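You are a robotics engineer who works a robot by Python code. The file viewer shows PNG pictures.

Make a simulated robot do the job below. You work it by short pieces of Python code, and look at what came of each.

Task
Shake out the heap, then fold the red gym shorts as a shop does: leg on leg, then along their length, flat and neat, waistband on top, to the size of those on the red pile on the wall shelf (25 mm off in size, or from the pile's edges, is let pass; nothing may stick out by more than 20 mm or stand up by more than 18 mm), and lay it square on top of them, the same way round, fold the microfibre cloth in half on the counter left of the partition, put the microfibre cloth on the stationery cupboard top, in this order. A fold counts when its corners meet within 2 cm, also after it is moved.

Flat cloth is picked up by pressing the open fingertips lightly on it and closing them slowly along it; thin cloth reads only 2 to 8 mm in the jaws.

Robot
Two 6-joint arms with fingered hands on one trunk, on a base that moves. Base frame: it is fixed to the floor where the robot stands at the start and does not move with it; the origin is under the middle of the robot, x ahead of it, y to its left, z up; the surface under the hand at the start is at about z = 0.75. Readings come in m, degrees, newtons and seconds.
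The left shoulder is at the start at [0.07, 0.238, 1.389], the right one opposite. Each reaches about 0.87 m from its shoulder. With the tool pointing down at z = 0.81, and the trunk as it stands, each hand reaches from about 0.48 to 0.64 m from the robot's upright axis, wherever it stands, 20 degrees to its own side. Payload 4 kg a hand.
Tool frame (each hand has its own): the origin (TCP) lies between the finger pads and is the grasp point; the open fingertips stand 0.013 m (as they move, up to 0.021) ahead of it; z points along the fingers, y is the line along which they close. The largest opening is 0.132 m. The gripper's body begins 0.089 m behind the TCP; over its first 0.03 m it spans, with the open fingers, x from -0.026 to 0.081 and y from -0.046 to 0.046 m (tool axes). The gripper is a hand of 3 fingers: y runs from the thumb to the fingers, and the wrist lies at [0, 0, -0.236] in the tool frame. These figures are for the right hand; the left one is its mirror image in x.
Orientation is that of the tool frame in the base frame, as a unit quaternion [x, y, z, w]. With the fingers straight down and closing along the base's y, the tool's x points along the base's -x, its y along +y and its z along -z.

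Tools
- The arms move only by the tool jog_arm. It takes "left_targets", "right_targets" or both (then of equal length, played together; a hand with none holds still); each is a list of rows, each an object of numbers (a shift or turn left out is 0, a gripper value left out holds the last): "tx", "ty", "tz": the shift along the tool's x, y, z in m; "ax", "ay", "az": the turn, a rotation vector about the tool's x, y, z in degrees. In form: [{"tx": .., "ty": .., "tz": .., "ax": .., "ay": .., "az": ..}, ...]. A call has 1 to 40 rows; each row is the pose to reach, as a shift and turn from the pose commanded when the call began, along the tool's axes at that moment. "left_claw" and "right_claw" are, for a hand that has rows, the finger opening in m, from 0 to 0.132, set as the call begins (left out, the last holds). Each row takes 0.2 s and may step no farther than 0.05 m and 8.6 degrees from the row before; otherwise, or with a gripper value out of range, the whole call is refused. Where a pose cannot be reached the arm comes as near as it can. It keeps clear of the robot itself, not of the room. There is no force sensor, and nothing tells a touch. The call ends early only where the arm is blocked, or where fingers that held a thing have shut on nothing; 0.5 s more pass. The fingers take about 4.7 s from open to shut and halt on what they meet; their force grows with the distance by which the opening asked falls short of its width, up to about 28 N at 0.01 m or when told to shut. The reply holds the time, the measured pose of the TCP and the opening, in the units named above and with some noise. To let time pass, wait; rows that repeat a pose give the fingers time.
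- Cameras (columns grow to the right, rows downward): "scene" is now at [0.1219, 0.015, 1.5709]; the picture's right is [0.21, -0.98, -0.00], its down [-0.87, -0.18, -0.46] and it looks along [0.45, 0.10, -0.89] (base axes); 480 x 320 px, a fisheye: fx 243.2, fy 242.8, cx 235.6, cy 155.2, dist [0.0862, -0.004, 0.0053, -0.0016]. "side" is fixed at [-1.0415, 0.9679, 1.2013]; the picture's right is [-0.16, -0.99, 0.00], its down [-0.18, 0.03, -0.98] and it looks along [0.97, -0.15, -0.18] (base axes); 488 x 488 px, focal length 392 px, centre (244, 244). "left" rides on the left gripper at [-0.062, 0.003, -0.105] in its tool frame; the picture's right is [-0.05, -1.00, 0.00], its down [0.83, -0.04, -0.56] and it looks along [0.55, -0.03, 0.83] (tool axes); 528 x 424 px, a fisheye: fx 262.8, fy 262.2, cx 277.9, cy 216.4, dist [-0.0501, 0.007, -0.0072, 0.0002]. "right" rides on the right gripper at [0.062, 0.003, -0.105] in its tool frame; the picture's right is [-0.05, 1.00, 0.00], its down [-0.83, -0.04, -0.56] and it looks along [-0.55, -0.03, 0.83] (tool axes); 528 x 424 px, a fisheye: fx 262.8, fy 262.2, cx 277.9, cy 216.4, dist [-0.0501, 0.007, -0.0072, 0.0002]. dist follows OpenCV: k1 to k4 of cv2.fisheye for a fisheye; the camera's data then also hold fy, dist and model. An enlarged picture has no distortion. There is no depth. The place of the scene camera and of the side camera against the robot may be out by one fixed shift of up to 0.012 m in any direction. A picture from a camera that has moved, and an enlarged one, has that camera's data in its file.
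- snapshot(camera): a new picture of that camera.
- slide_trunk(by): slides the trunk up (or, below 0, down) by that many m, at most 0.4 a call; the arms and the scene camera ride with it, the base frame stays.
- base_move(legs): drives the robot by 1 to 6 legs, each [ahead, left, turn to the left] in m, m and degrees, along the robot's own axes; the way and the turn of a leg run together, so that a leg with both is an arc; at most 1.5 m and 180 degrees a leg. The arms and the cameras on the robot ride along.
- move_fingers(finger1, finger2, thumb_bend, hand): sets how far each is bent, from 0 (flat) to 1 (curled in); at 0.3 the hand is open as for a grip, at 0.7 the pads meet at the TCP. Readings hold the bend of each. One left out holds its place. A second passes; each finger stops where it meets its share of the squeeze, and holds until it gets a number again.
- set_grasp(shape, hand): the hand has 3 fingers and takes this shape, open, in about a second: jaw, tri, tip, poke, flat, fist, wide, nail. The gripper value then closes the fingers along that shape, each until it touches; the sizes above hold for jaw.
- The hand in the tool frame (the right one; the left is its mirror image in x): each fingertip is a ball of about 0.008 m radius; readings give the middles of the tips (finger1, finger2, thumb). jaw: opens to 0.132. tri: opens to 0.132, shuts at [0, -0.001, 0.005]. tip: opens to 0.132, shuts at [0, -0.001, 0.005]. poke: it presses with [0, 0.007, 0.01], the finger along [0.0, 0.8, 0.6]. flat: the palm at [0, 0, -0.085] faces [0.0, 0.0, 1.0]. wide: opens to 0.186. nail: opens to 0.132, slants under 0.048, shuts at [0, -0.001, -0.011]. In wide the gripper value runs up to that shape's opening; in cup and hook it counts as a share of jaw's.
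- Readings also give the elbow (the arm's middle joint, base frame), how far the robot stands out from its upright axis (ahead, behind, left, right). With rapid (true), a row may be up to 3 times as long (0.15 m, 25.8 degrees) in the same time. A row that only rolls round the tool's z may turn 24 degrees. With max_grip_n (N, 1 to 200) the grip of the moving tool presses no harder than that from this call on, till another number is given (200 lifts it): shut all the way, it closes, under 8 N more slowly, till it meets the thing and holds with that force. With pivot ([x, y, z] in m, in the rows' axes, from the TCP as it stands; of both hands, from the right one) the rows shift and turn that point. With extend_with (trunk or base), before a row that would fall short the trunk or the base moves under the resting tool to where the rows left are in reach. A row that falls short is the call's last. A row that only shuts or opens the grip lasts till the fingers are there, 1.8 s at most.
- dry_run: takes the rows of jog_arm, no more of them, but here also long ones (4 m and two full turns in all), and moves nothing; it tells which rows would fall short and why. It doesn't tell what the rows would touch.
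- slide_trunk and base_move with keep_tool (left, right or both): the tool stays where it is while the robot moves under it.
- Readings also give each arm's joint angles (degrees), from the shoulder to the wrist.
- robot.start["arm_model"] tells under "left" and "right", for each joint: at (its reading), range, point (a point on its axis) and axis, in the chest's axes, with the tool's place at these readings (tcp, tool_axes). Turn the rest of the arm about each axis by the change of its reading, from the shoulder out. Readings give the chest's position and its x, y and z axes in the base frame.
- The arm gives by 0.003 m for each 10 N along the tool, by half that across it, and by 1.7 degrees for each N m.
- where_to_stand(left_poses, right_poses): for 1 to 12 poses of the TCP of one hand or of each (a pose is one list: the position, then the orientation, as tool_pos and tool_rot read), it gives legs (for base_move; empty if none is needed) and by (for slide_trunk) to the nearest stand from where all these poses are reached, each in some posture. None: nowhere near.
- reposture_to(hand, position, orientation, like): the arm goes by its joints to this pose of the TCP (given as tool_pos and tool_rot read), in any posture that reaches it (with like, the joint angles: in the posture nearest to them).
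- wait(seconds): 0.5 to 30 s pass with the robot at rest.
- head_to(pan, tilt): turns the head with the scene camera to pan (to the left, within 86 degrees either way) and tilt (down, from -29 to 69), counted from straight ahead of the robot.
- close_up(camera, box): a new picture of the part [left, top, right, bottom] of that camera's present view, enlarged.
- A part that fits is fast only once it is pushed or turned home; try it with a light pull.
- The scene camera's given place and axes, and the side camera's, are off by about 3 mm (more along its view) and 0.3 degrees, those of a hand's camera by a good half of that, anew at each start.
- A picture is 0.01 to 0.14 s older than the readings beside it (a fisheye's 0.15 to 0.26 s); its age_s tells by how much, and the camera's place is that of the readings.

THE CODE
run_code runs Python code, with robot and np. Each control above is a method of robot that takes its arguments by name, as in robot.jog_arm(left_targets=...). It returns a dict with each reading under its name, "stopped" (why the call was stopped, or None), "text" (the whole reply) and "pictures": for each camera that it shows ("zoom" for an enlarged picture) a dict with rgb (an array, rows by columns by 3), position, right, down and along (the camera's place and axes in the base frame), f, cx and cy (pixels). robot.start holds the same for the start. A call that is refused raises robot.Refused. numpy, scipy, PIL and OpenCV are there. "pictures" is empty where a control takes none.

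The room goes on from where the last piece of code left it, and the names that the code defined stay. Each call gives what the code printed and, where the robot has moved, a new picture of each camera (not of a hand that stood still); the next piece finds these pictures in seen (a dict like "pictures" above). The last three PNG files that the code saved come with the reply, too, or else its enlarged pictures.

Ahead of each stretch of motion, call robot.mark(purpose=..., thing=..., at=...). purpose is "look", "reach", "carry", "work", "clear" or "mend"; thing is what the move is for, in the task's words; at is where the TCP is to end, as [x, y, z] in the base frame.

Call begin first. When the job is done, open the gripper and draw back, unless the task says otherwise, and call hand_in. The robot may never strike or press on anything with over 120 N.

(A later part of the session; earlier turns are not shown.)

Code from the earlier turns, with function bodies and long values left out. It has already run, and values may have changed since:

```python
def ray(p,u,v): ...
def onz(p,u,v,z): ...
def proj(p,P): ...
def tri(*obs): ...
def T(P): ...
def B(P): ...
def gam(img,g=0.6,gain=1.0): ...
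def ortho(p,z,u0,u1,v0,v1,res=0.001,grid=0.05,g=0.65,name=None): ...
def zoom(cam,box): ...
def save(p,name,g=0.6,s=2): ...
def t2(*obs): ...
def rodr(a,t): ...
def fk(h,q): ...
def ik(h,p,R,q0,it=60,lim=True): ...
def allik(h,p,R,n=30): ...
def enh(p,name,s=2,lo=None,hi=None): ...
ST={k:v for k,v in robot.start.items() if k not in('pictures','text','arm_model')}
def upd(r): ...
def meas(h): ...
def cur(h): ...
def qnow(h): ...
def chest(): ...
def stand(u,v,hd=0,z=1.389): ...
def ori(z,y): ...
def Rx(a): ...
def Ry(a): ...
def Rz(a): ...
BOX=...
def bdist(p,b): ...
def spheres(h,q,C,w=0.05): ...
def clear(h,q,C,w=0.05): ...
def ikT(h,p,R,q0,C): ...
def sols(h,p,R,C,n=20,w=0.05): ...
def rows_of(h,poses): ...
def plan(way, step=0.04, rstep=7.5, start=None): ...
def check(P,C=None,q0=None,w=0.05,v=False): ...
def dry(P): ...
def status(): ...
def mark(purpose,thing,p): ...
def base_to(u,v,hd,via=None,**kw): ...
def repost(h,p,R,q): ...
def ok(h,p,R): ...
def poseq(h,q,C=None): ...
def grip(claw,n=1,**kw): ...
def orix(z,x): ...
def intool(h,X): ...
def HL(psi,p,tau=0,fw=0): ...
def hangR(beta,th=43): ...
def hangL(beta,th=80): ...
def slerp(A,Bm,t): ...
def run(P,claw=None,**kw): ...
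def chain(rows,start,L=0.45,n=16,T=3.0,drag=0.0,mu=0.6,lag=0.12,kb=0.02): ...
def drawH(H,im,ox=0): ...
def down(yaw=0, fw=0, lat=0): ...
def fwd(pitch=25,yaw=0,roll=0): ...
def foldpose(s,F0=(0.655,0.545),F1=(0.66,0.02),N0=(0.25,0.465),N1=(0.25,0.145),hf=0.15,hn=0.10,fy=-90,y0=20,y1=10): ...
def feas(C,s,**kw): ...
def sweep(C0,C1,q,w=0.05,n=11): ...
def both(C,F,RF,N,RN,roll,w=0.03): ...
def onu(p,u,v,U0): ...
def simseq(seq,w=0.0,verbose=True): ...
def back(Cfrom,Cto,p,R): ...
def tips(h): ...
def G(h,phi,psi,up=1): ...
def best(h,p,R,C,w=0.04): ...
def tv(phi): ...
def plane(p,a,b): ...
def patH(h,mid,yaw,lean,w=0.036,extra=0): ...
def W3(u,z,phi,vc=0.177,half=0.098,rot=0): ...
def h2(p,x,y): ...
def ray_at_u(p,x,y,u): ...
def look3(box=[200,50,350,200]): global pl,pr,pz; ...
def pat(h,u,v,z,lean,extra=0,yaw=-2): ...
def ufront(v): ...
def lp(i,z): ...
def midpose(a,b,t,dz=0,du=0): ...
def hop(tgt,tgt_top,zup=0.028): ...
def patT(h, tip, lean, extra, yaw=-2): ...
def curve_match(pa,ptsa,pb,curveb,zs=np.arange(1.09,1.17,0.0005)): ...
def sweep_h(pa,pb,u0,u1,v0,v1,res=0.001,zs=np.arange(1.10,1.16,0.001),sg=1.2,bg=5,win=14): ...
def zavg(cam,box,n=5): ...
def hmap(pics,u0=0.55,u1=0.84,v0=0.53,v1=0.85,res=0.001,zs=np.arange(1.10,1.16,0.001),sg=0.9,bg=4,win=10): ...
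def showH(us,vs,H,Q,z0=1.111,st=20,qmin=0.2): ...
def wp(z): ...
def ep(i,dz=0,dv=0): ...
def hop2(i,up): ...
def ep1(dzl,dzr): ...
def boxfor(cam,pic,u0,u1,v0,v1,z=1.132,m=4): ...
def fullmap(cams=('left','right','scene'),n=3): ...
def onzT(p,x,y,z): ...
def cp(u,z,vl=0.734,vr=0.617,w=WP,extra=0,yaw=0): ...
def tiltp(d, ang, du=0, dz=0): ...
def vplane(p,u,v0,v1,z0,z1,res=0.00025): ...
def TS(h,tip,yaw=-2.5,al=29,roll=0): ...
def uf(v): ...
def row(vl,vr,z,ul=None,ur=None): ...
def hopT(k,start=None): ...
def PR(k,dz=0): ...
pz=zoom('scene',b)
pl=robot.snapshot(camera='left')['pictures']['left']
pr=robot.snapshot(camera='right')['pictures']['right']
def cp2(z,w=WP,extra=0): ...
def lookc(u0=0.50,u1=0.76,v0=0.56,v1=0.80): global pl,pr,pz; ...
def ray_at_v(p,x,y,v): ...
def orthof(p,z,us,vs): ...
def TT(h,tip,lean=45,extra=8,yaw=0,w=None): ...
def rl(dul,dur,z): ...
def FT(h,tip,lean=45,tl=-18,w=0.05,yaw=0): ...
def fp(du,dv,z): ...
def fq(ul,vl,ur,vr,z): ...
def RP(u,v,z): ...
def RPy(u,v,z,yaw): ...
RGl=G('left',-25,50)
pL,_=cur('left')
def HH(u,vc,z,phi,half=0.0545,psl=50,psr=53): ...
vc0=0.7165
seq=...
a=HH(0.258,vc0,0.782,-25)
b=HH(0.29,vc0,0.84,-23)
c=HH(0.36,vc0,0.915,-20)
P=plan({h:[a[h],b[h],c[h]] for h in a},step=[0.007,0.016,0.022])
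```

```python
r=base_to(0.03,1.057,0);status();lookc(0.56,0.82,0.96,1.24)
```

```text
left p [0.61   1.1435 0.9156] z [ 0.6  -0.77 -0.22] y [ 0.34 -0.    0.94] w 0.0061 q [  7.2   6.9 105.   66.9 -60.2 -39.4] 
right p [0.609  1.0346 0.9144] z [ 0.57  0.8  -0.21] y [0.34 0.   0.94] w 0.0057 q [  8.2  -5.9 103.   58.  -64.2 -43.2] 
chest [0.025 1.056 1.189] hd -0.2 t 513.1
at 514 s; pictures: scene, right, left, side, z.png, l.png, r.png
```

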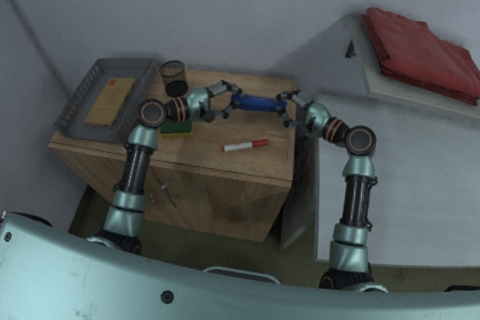

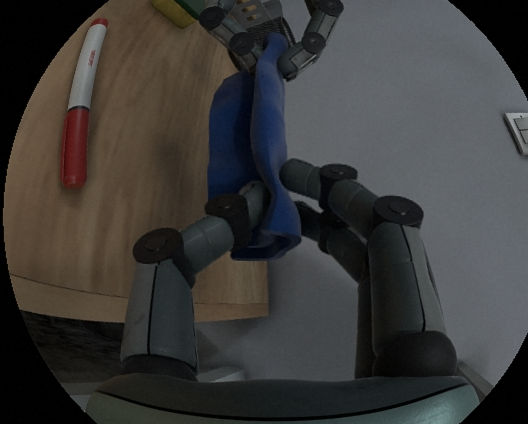

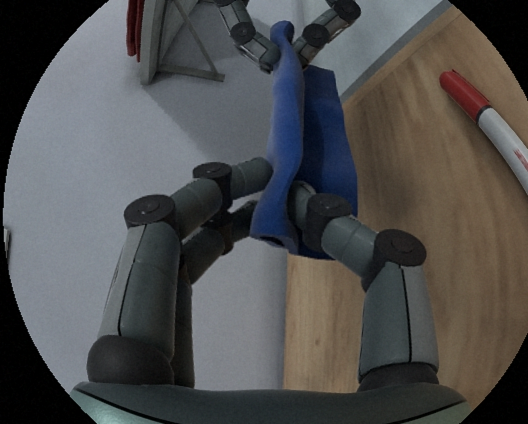

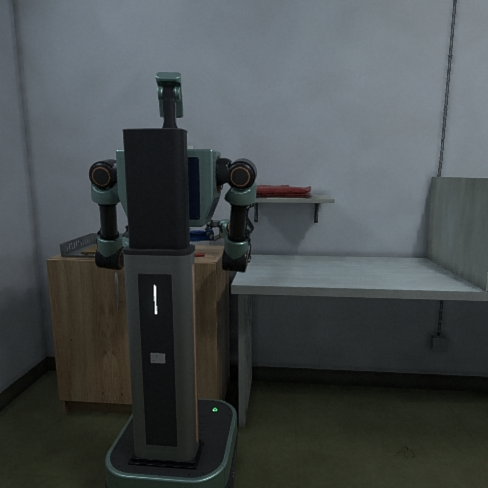

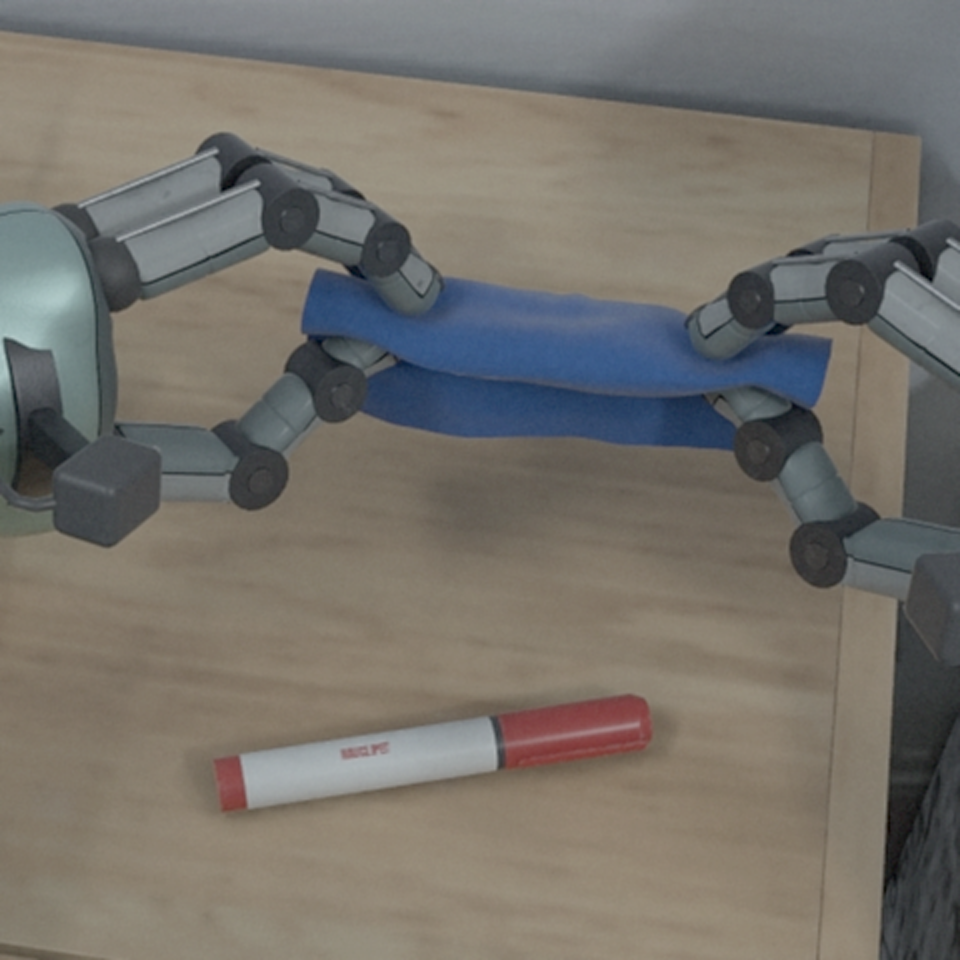

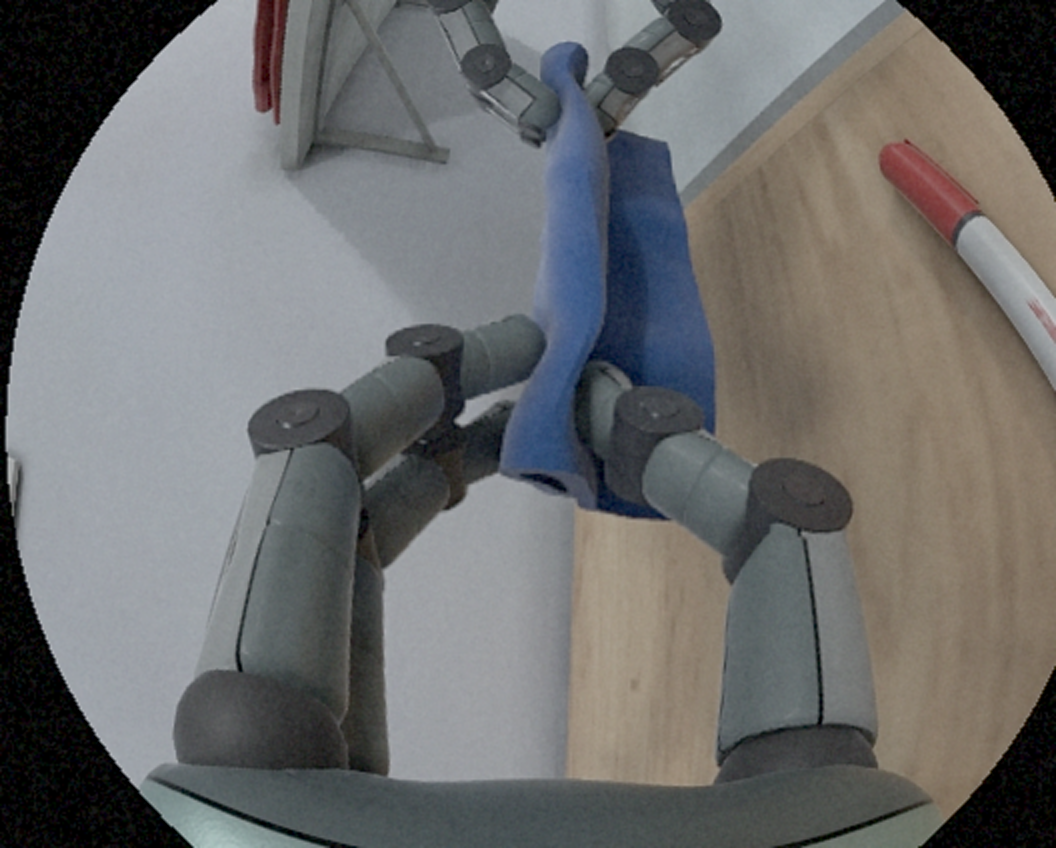

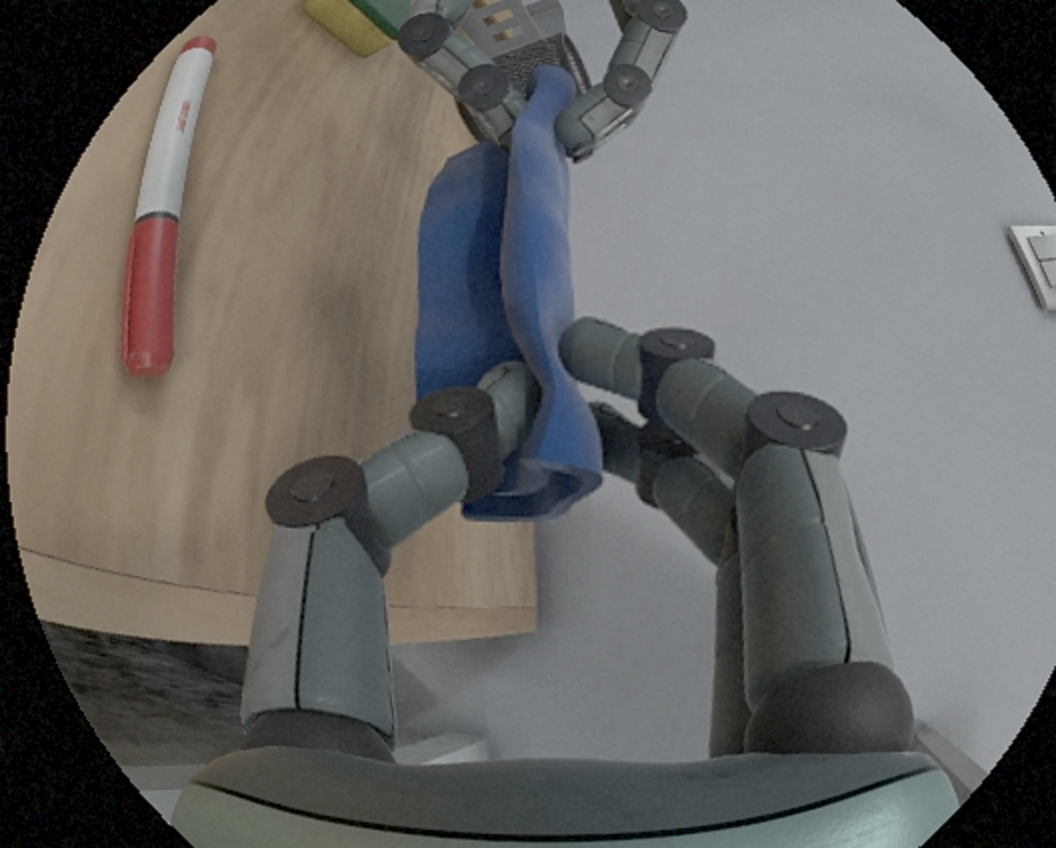

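```python
print('marker ring',t2(h2(pz,498,742),h2(pl,969,229),h2(pr,156,216)))
print('corner',t2(h2(pz,920,136),h2(pr,536,632)))
print('hang right bottom corner',t2(h2(pl,667,143),h2(pr,462,512)))
def cm(pa,pts,pb,curve,zs):
    cb=np.array(curve,float)/2;cb=np.concatenate([np.linspace(cb[i],cb[i+1],60) for i in range(len(cb)-1)])
    for x,y in pts:
        X=np.array([onz(pa,x/2,y/2,z) for z in zs]);m=proj(pb,X);d=np.linalg.norm(m[:,None]-cb[None],axis=-1).min(1);i=d.argmin();print((x,y),np.round(T(X[i]),4),'d %.1f'%d[i])
cm(pz,[(400,426),(470,437),(560,438),(660,446),(720,449)],pl,[(667,143),(686,220),(700,290),(714,360),(716,430)],np.arange(0.83,0.9,0.0005))
cm(pz,[(400,426),(470,437),(560,438),(660,446),(720,449)],pr,[(450,158),(428,190),(419,240),(415,330),(416,400)],np.arange(0.83,0.9,0.0005))
for p,pts in [(pz,[(0,33),(870,131),(920,136),(884,900)]),(pr,[(536,632),(390,645),(60,622)]),(pl,[(575,520),(568,770),(684,207),(900,12)])]:
    print([np.round(T(onz(p,x/2,y/2,0.805)),3) for x,y in pts])
```

```text
marker ring (array([0.5373, 1.0913, 0.8137]), [0.0029, 0.0019, 0.0016])
corner (array([0.8529, 0.9693, 0.7986]), [0.0017, 0.0017])
hang right bottom corner (array([0.6263, 1.0175, 0.8714]), [0.007, 0.007])
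(400, 426) [0.6132 1.1319 0.866 ] d 0.2
(470, 437) [0.6047 1.1094 0.8745] d 0.0
(560, 438) [0.6161 1.083  0.8665] d 0.1
(660, 446) [0.6148 1.0527 0.87  ] d 0.2
(720, 449) [0.6181 1.0347 0.8685] d 0.1
(400, 426) [0.6137 1.1319 0.8655] d 0.1
(470, 437) [0.6106 1.11   0.868 ] d 0.1
(560, 438) [0.6184 1.083  0.864 ] d 0.1
(660, 446) [0.6153 1.0527 0.8695] d 0.1
(720, 449) [0.601  1.0359 0.887 ] d 10.4
[array([0.845, 1.326, 0.805]), array([0.845, 0.987, 0.805]), array([0.846, 0.969, 0.805]), array([0.507, 0.968, 0.805])]
[array([0.838, 0.972, 0.805]), array([0.684, 0.971, 0.805]), array([0.536, 0.972, 0.805])]
[array([0.844, 1.139, 0.805]), array([0.842, 1.327, 0.805]), array([0.693, 0.975, 0.805]), array([0.508, 0.977, 0.805])]
at 514 s; pictures: none, as the robot has not moved
```

```python
vc=1.090
S=[HH(0.73,vc,0.895,-20),HH(0.758,vc,0.872,-20),HH(0.750,vc,0.857,-22),HH(0.722,vc,0.847,-30),HH(0.700,vc,0.838,-42),HH(0.690,vc,0.8335,-48)]
P=plan({h:[s[h] for s in S] for h in('left','right')},step=[0.025,0.014,0.007,0.007,0.007,0.005],rstep=3);check(P,w=0.005);dry(P)
```

```text
left rows 23 ikerr 0.0002 maxdq 8 clear (0.008, 'pencup', 'neck', 7) qend [ 29.   4.  71.  59. -71. -27.]
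right rows 23 ikerr 0.0002 maxdq 8 clear (0.008, 'cup', 'finger', 16) qend [ 30.  -4.  67.  55. -69. -28.]
arm-arm 0.087
every row is in reach
left fingertips at the last pose, as now bent (base frame): [[0.955, 0.925, 0.844], [0.971, 0.936, 0.831], [0.948, 0.936, 0.825]]
right fingertips at the last pose, as now bent (base frame): [[0.932, 0.841, 0.844], [0.941, 0.823, 0.831], [0.922, 0.835, 0.825]]
at 514 s; pictures: scene, side
```

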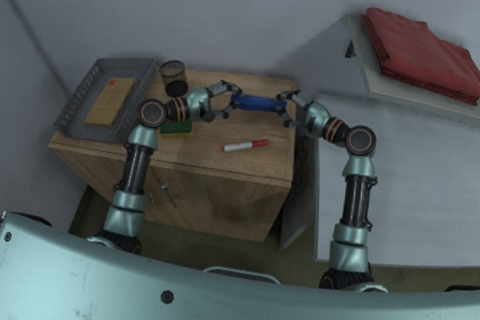

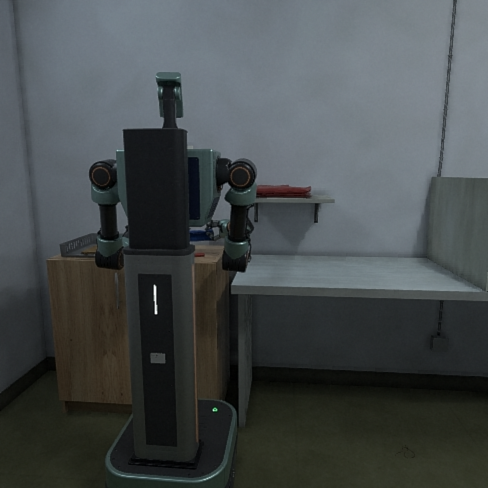

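```python
print(BOX['pencup'],BOX['sponge'],BOX['marker'])
sc=robot.snapshot(camera='scene')['pictures']['scene']
zc=zoom('scene',[140,50,240,150]);save(zc,'zc.png')
vc=1.085
S=[HH(0.70,vc,0.897,-20),HH(0.730,vc,0.872,-20),HH(0.723,vc,0.857,-22),HH(0.696,vc,0.847,-30),HH(0.675,vc,0.838,-42),HH(0.665,vc,0.8335,-48)]
P=plan({h:[s[h] for s in S] for h in('left','right')},step=[0.025,0.014,0.007,0.007,0.007,0.005],rstep=3);check(P,w=0.005,v=True)
```

```text
([0.68, 1.32, 0.8], [0.78, 1.42, 0.906]) ([0.52, 1.25, 0.8], [0.6, 1.36, 0.838]) ([0.5, 1.03, 0.8], [0.565, 1.18, 0.826])
left 0 [0.632 1.142 0.911] [ 11.   6.  99.  67. -60. -42.] 0.0 (0.054, 'marker', 'finger')
left 1 [0.655 1.141 0.906] [ 15.   5.  93.  68. -59. -44.] 0.0 (0.05, 'sponge', 'palm')
left 2 [0.677 1.14  0.902] [ 19.   5.  87.  69. -59. -47.] 0.0 (0.046, 'sponge', 'palm')
left 3 [0.7   1.14  0.897] [ 23.   4.  80.  69. -58. -50.] 0.0 (0.047, 'sponge', 'palm')
left 4 [0.71  1.14  0.889] [ 24.   4.  76.  71. -57. -53.] 0.0 (0.044, 'sponge', 'palm')
left 5 [0.72 1.14 0.88] [ 26.   4.  72.  72. -56. -55.] 0.0 (0.036, 'cup', 'finger')
left 6 [0.73  1.14  0.872] [ 28.   3.  67.  74. -56. -58.] 0.0 (0.028, 'cup', 'finger')
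left 7 [0.728 1.14  0.867] [ 28.   3.  67.  73. -56. -58.] 0.0 (0.023, 'cup', 'finger')
left 8 [0.725 1.14  0.862] [ 27.   3.  67.  73. -56. -58.] 0.0 (0.019, 'cup', 'finger')
left 9 [0.723 1.14  0.857] [ 27.   3.  67.  73. -56. -57.] 0.0 (0.014, 'cup', 'finger')
left 10 [0.718 1.14  0.855] [ 26.   3.  69.  72. -57. -55.] 0.0002 (0.013, 'cup', 'finger')
left 11 [0.712 1.14  0.853] [ 26.   4.  70.  70. -58. -52.] 0.0002 (0.012, 'cup', 'finger')
left 12 [0.707 1.14  0.851] [ 25.   4.  72.  69. -58. -50.] 0.0002 (0.011, 'cup', 'finger')
left 13 [0.701 1.14  0.849] [ 24.   4.  73.  68. -59. -47.] 0.0002 (0.01, 'cup', 'finger')
left 14 [0.696 1.14  0.847] [ 24.   4.  74.  67. -60. -45.] 0.0002 (0.009, 'cup', 'finger')
left 15 [0.691 1.14  0.845] [ 23.   4.  75.  65. -62. -41.] 0.0 (0.009, 'cup', 'finger')
left 16 [0.686 1.14  0.842] [ 23.   4.  76.  63. -64. -37.] 0.0 (0.009, 'cup', 'finger')
left 17 [0.68 1.14 0.84] [ 23.   4.  77.  61. -66. -34.] 0.0 (0.009, 'cup', 'finger')
left 18 [0.675 1.14  0.838] [ 23.   4.  78.  60. -68. -30.] 0.0 (0.009, 'cup', 'finger')
left 19 [0.672 1.14  0.836] [ 23.   4.  78.  59. -69. -28.] 0.0002 (0.009, 'cup', 'finger')
left 20 [0.668 1.14  0.835] [ 24.   4.  78.  59. -70. -26.] 0.0002 (0.009, 'cup', 'finger')
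left 21 [0.665 1.14  0.834] [ 24.   4.  78.  58. -72. -24.] 0.0002 (0.009, 'cup', 'finger')
left rows 22 ikerr 0.0002 maxdq 7 clear (0.009, 'cup', 'finger', 14) qend [ 24.   4.  78.  58. -72. -24.]
right 0 [0.632 1.034 0.91 ] [ 12.  -5.  97.  60. -63. -45.] 0.0 (0.049, 'shelf', 'wrist')
right 1 [0.654 1.033 0.906] [ 16.  -4.  91.  61. -61. -47.] 0.0 (0.05, 'shelf', 'wrist')
right 2 [0.677 1.032 0.901] [ 20.  -4.  84.  63. -60. -49.] 0.0 (0.055, 'shelf', 'wrist')
right 3 [0.7   1.03  0.897] [ 25.  -3.  77.  65. -59. -52.] 0.0 (0.052, 'cup', 'finger')
right 4 [0.71  1.03  0.889] [ 26.  -3.  73.  67. -58. -55.] 0.0 (0.044, 'cup', 'finger')
right 5 [0.72 1.03 0.88] [ 28.  -3.  68.  68. -57. -57.] 0.0 (0.036, 'cup', 'finger')
right 6 [0.73  1.03  0.872] [ 31.  -3.  63.  70. -56. -61.] 0.0 (0.027, 'cup', 'finger')
right 7 [0.728 1.03  0.867] [ 30.  -3.  63.  70. -56. -60.] 0.0 (0.023, 'cup', 'finger')
right 8 [0.725 1.03  0.862] [ 30.  -3.  63.  70. -56. -60.] 0.0 (0.018, 'cup', 'finger')
right 9 [0.723 1.03  0.857] [ 29.  -3.  63.  70. -56. -60.] 0.0 (0.013, 'cup', 'finger')
right 10 [0.718 1.03  0.855] [ 29.  -3.  65.  68. -57. -57.] 0.0 (0.012, 'cup', 'finger')
right 11 [0.712 1.03  0.853] [ 28.  -3.  66.  67. -57. -54.] 0.0 (0.011, 'cup', 'finger')
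right 12 [0.707 1.03  0.851] [ 27.  -3.  68.  65. -58. -52.] 0.0002 (0.01, 'cup', 'finger')
right 13 [0.701 1.03  0.849] [ 26.  -3.  69.  64. -59. -49.] 0.0002 (0.01, 'cup', 'finger')
right 14 [0.696 1.03  0.847] [ 25.  -3.  71.  63. -60. -47.] 0.0002 (0.009, 'cup', 'finger')
right 15 [0.691 1.03  0.845] [ 25.  -3.  72.  61. -62. -43.] 0.0 (0.008, 'cup', 'finger')
right 16 [0.686 1.03  0.842] [ 25.  -3.  73.  59. -64. -39.] 0.0 (0.008, 'cup', 'finger')
right 17 [0.68 1.03 0.84] [ 25.  -3.  74.  58. -65. -36.] 0.0 (0.008, 'cup', 'finger')
right 18 [0.675 1.03  0.838] [ 25.  -3.  74.  56. -67. -32.] 0.0 (0.008, 'cup', 'finger')
right 19 [0.672 1.03  0.836] [ 25.  -3.  75.  55. -68. -30.] 0.0002 (0.008, 'cup', 'finger')
right 20 [0.668 1.03  0.835] [ 25.  -3.  75.  55. -70. -28.] 0.0002 (0.008, 'cup', 'finger')
right 21 [0.665 1.03  0.834] [ 25.  -3.  75.  54. -71. -26.] 0.0001 (0.008, 'cup', 'finger')
right rows 22 ikerr 0.0002 maxdq 7 clear (0.008, 'cup', 'finger', 15) qend [ 25.  -3.  75.  54. -71. -26.]
arm-arm 0.087
at 514 s; pictures: zc.png
```

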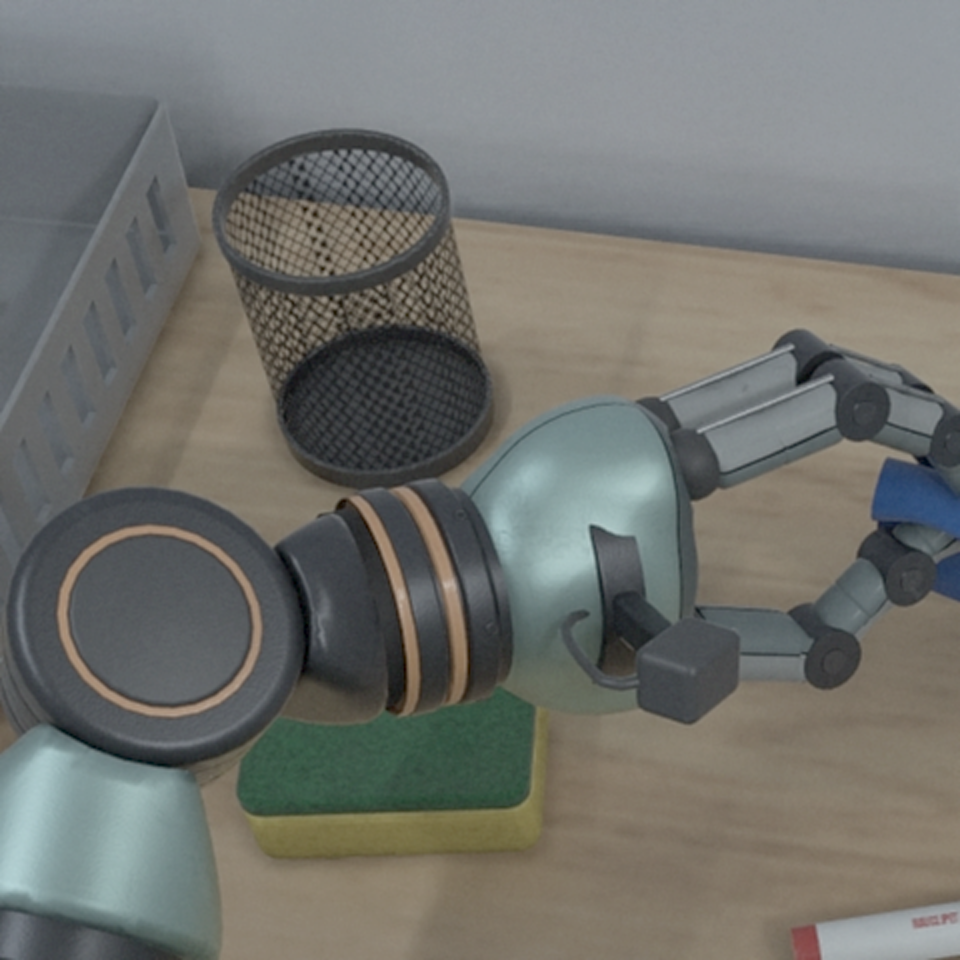

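```python
S=[HH(0.69,vc,0.902,-30),HH(0.728,vc,0.877,-36),HH(0.722,vc,0.861,-37),HH(0.695,vc,0.848,-40),HH(0.675,vc,0.838,-45),HH(0.665,vc,0.8335,-48)]
P=plan({h:[s[h] for s in S] for h in('left','right')},step=[0.025,0.014,0.007,0.007,0.007,0.005],rstep=3.5)
def clr_all(P,w=0.005):
    C=chest()
    for h in P:
        q=qnow(h);best={}
        for i,(p,R) in enumerate(P[h]):
            q,e=ikT(h,p,R,q,C);X,r,nm=spheres(h,q,C,w)
            for k,b in BOX.items():
                d=bdist(X,b)-r;j=d.argmin()
                if k not in best or d[j]<best[k][0]:best[k]=(round(float(d[j]),3),nm[j],i)
        print(h,{k:v for k,v in best.items() if v[0]<0.07})
clr_all(P);check(P,w=0.005)
```

```text
left {'cup': (0.009, 'finger', 22), 'marker': (0.043, 'finger', 22), 'sponge': (0.015, 'palm', 22), 'pencup': (0.032, 'neck', 10)}
right {'shelf': (0.032, 'wrist', 3), 'pile': (0.052, 'wrist', 3), 'cup': (0.008, 'finger', 22), 'br2': (0.051, 'wrist', 7), 'marker': (0.052, 'finger', 22)}
left rows 23 ikerr 0.0001 maxdq 6 clear (0.009, 'cup', 'finger', 22) qend [ 24.   4.  78.  58. -72. -24.]
right rows 23 ikerr 0.0001 maxdq 6 clear (0.008, 'cup', 'finger', 22) qend [ 25.  -3.  75.  54. -71. -26.]
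arm-arm 0.087
at 514 s; pictures: none, as the robot has not moved
```

```python
vc=1.078
S=[HH(0.70,1.083,0.898,-28),HH(0.742,vc,0.875,-36),HH(0.738,vc,0.861,-37),HH(0.712,vc,0.848,-40),HH(0.693,vc,0.838,-45),HH(0.683,vc,0.8335,-48)]
P=plan({h:[s[h] for s in S] for h in('left','right')},step=[0.025,0.014,0.007,0.007,0.007,0.005],rstep=3.5)
clr_all(P);check(P,w=0.005)
mark('carry','microfibre cloth',S[-1]['left'][0])
n=len(P['left'])-3
run({h:P[h][:n] for h in P});status();lookc(0.60,0.80,0.97,1.19)
```

```text
left {'cup': (0.009, 'finger', 22), 'marker': (0.055, 'palm', 22), 'sponge': (0.024, 'palm', 22), 'pencup': (0.024, 'wrist', 10)}
right {'shelf': (0.04, 'wrist', 2), 'pile': (0.06, 'wrist', 3), 'cup': (0.008, 'finger', 22), 'br2': (0.04, 'wrist', 7), 'marker': (0.06, 'finger', 0)}
left rows 23 ikerr 0.0001 maxdq 7 clear (0.009, 'cup', 'finger', 22) qend [ 27.   3.  73.  57. -71. -26.]
right rows 23 ikerr 0.0001 maxdq 7 clear (0.008, 'cup', 'finger', 22) qend [ 29.  -2.  70.  56. -70. -28.]
arm-arm 0.087
left p [0.694  1.1326 0.8378] z [ 0.46 -0.77 -0.46] y [0.71 0.   0.71] w 0.0061 q [ 27.3   2.5  73.3  57.8 -69.  -28.1] ('err', array([ 0.001 ,  0.0001, -0.0002]))
right p [0.6936 1.0236 0.838 ] z [ 0.43  0.8  -0.42] y [ 0.71 -0.    0.71] w 0.0057 q [ 28.8  -2.   69.7  56.9 -68.4 -30.5] ('err', array([0.0006, 0.0001, 0.    ]))
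chest [0.027 1.058 1.189] hd -0.2 t 518.8
at 519 s; pictures: scene, right, left, side, z.png, l.png, r.png
```

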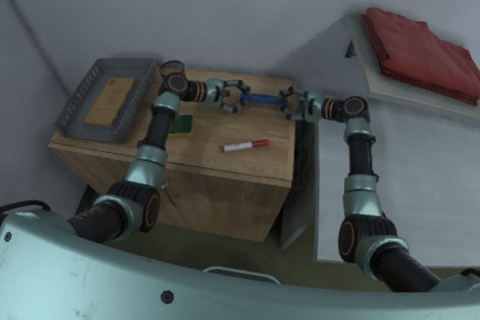

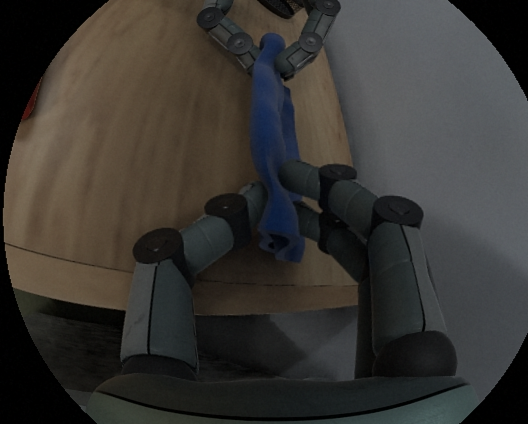

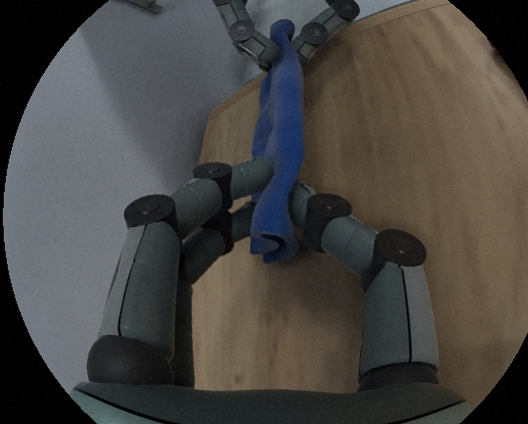

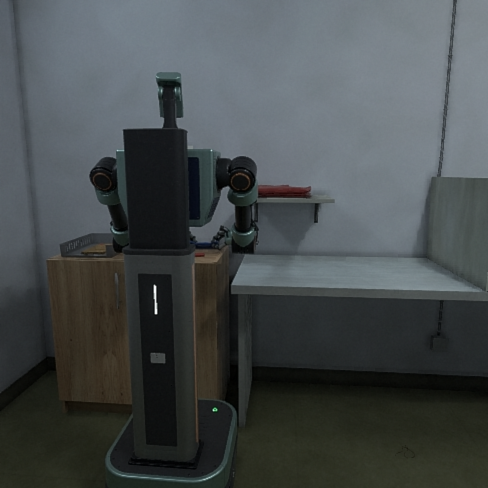

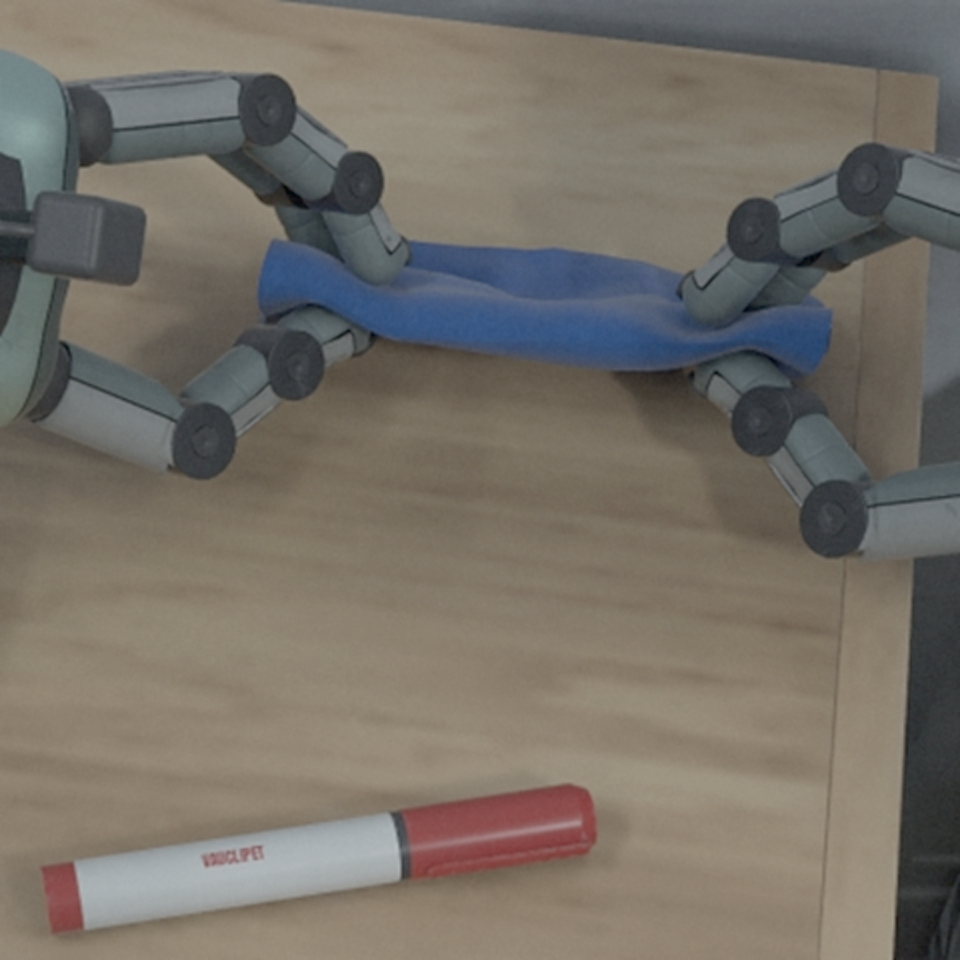

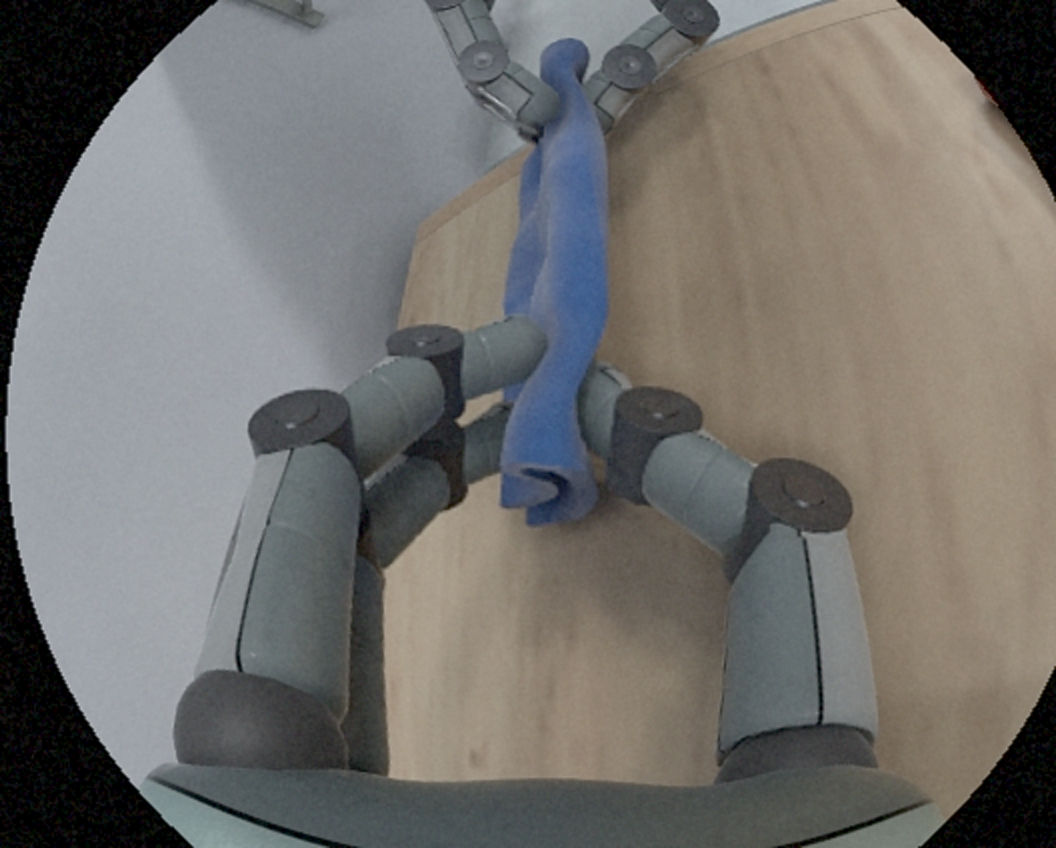

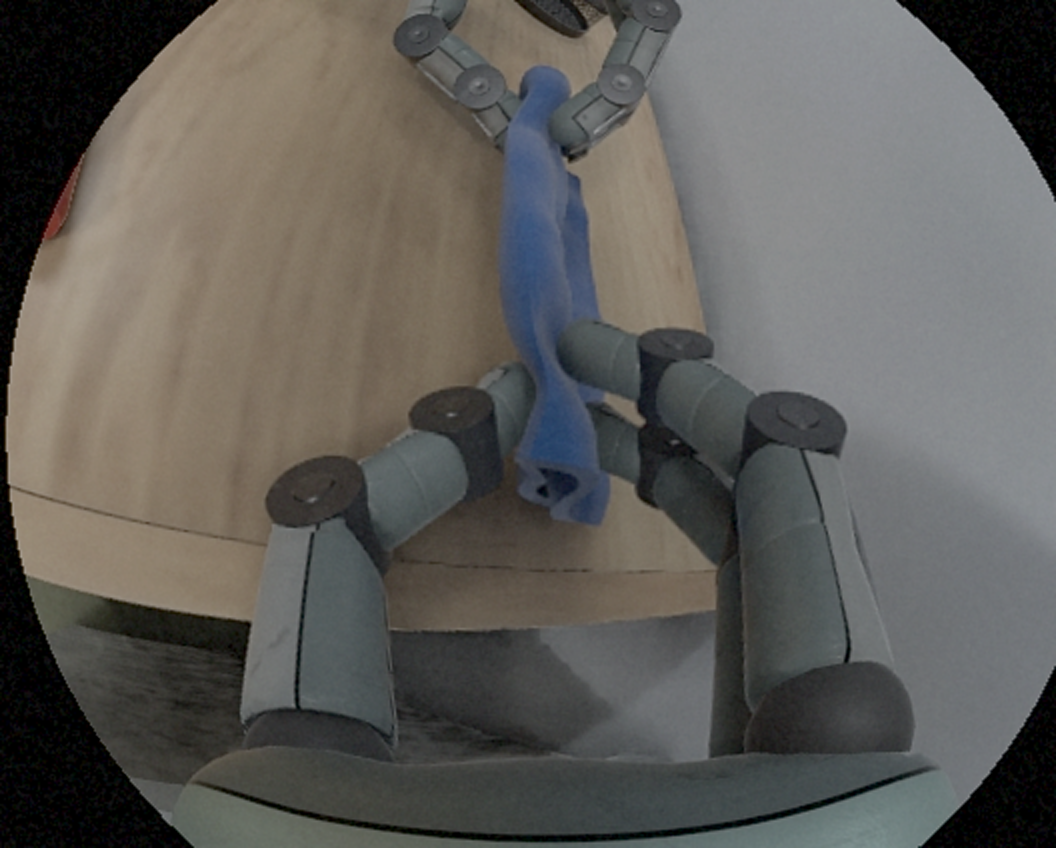

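```python
vc=1.083
f=HH(0.683,vc,0.8315,-48)
P=plan({h:[f[h]] for h in f},step=0.005,rstep=2);run(P);status()
y=G('left',-48,50)[:,1]
g={h:(f[h][0]+0.010*y,f[h][1]) for h in f}
P=plan({h:[g[h]] for h in g},step=0.0026)
mark('clear','microfibre cloth',g['left'][0]+[0,0.04,0.02])
run(P,claw={'left':0.028,'right':0.028});status();print(tips('left'),tips('right'));lookc(0.60,0.80,0.97,1.19)
```

```text
left p [0.684  1.1379 0.8311] z [ 0.43 -0.77 -0.48] y [0.74 0.   0.67] w 0.0061 q [ 26.4   3.2  74.4  57.6 -70.8 -25.6] ('err', array([ 0.001 ,  0.0004, -0.0004]))
right p [0.6837 1.0292 0.8317] z [ 0.4   0.8  -0.45] y [0.74 0.   0.67] w 0.0057 q [ 27.9  -2.8  70.9  54.9 -70.1 -27.1] ('err', array([0.0007, 0.0007, 0.0002]))
chest [0.027 1.058 1.189] hd -0.2 t 519.8
left p [0.6915 1.1376 0.8381] z [ 0.43 -0.77 -0.48] y [0.74 0.   0.67] w 0.0274 q [ 28.    3.2  73.2  57.4 -71.1 -25.3] ('err', array([ 0.0011,  0.0001, -0.0001]))
right p [0.691  1.0291 0.8378] z [ 0.4   0.8  -0.45] y [0.74 0.   0.67] w 0.027 q [ 29.5  -2.7  69.6  54.9 -70.2 -26.9] ('err', array([ 0.0005,  0.0006, -0.0004]))
chest [0.027 1.058 1.189] hd -0.2 t 520.9
[[0.7038 1.126  0.857 ]
 [0.717  1.1417 0.8432]
 [0.6761 1.1345 0.82  ]] [[0.703  1.0411 0.8563]
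 [0.7153 1.0259 0.8437]
 [0.6754 1.0325 0.8204]]
at 521 s; pictures: scene, right, left, side, z.png, l.png, r.png
```

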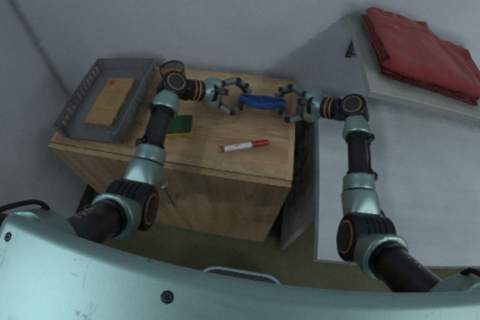

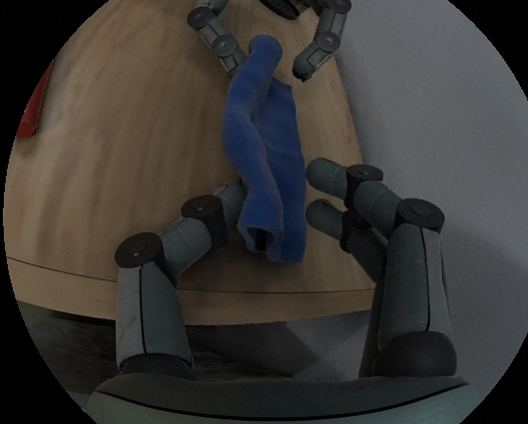

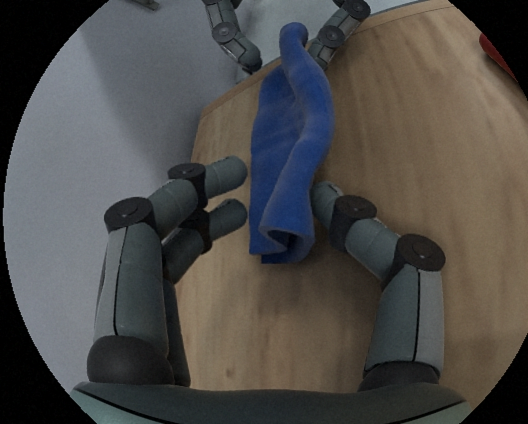

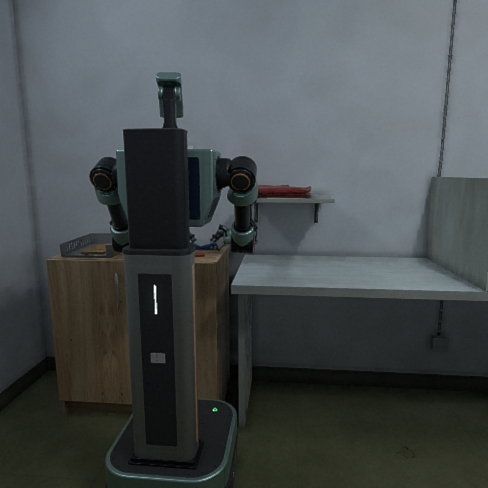

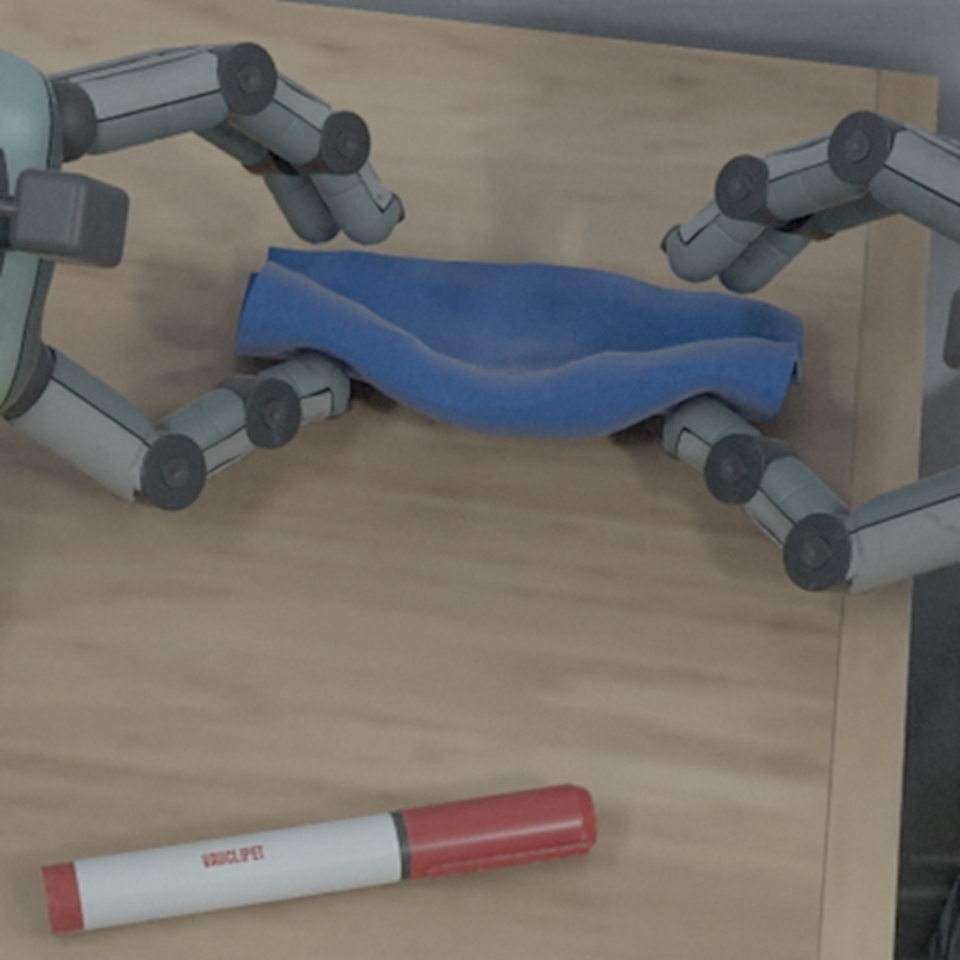

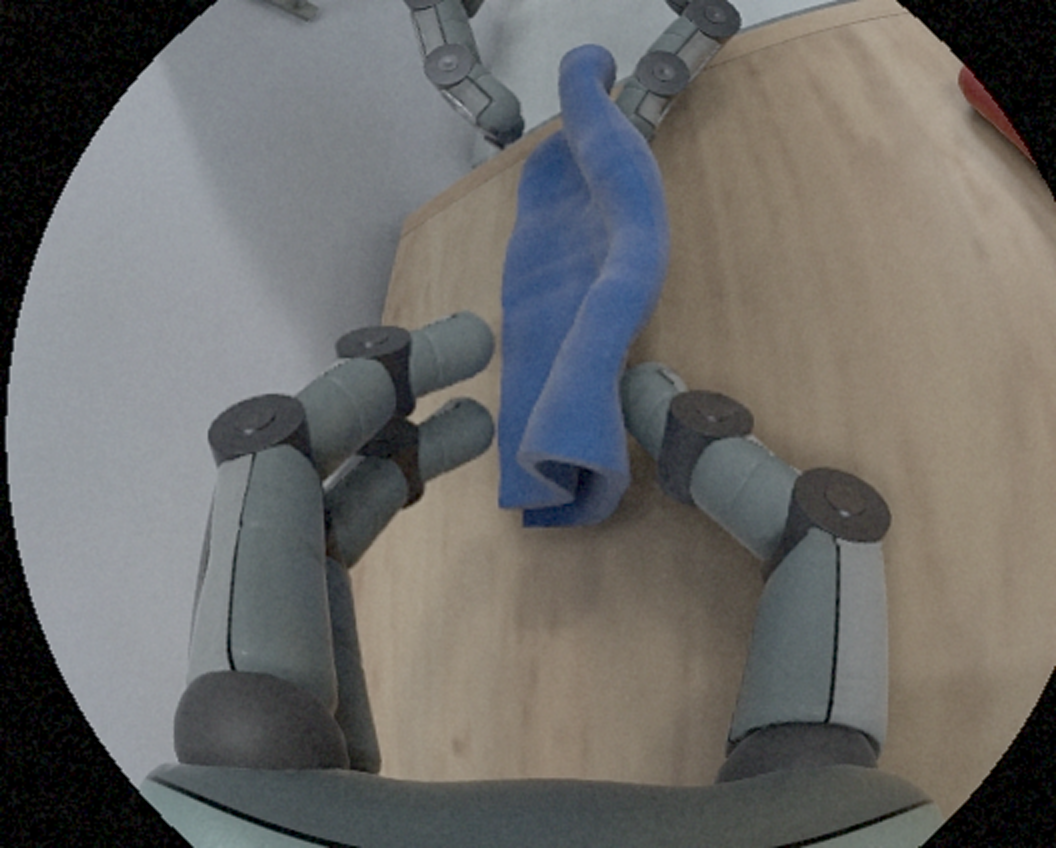

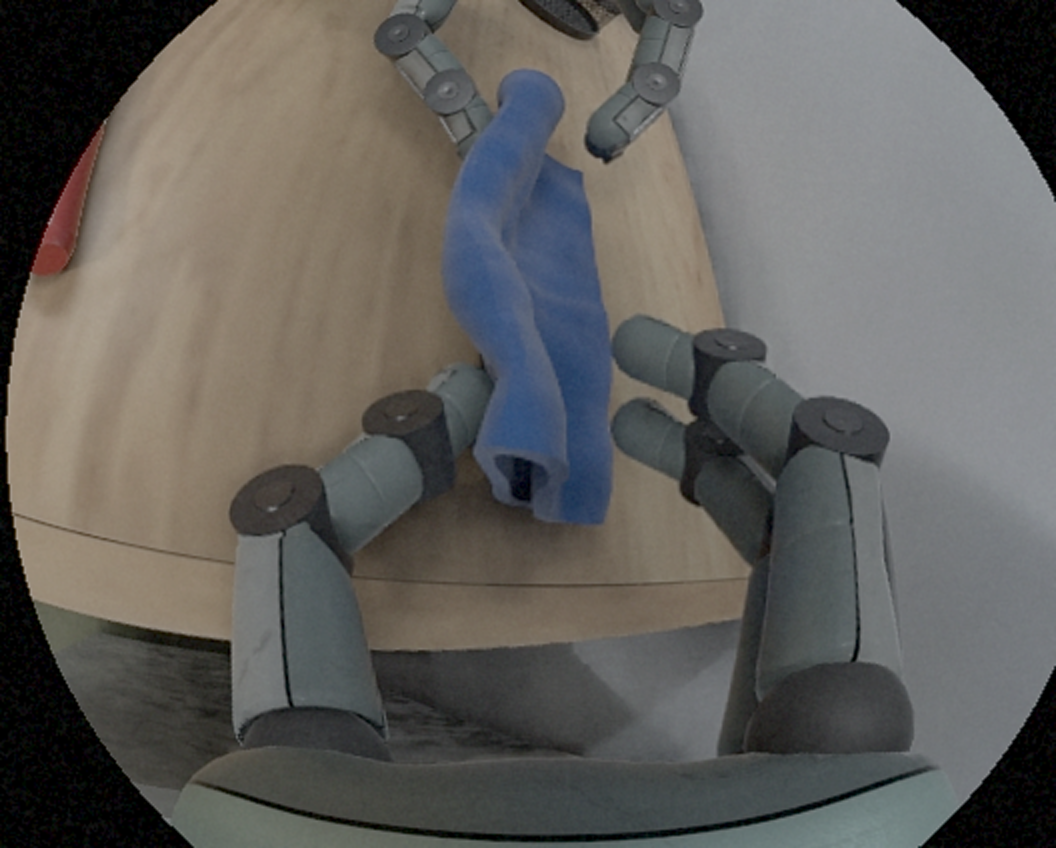

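```python
pL,RL=cur('left');pR,RR=cur('right')
off=[(-0.014,0.006,0.001),(-0.028,0.018,0.008),(-0.032,0.040,0.024)]
W={'left':[(pL+[a,b,c],RL) for a,b,c in off],'right':[(pR+[a,-b,c],RR) for a,b,c in off]}
P=plan(W,step=[0.005,0.007,0.012]);clr_all(P,w=0.028);check(P,w=0.028)
```

```text
left {'cup': (0.008, 'tip', 0), 'marker': (0.038, 'finger', 6), 'sponge': (0.02, 'palm', 5), 'pencup': (0.046, 'neck', 0)}
right {'shelf': (0.037, 'wrist', 9), 'pile': (0.057, 'wrist', 9), 'cup': (0.008, 'tip', 0), 'marker': (0.059, 'finger', 6)}
left rows 10 ikerr 0.0002 maxdq 2 clear (0.008, 'cup', 'tip', 0) qend [ 23.  10.  84.  63. -75. -20.]
right rows 10 ikerr 0.0002 maxdq 2 clear (0.008, 'cup', 'tip', 0) qend [ 24.   3.  82.  59. -75. -22.]
arm-arm 0.090
at 521 s; pictures: none, as the robot has not moved
```

```python
mark('clear','microfibre cloth',W['left'][-1][0])
run(P);status();lookc(0.60,0.80,0.97,1.19)
```

```text
left p [0.6589 1.1779 0.8615] z [ 0.43 -0.77 -0.48] y [0.74 0.   0.67] w 0.0277 q [ 22.7   9.8  84.6  62.5 -74.8 -20.1] ('err', array([ 0.0005,  0.0004, -0.0007]))
right p [0.6587 0.9887 0.8624] z [ 0.4   0.8  -0.45] y [ 0.74 -0.    0.67] w 0.027 q [ 23.9   2.7  82.6  58.5 -75.4 -21.1] ('err', array([0.0003, 0.0002, 0.0002]))
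chest [0.027 1.058 1.189] hd -0.2 t 523.3
at 523 s; pictures: scene, right, left, side, z.png, l.png, r.png
```

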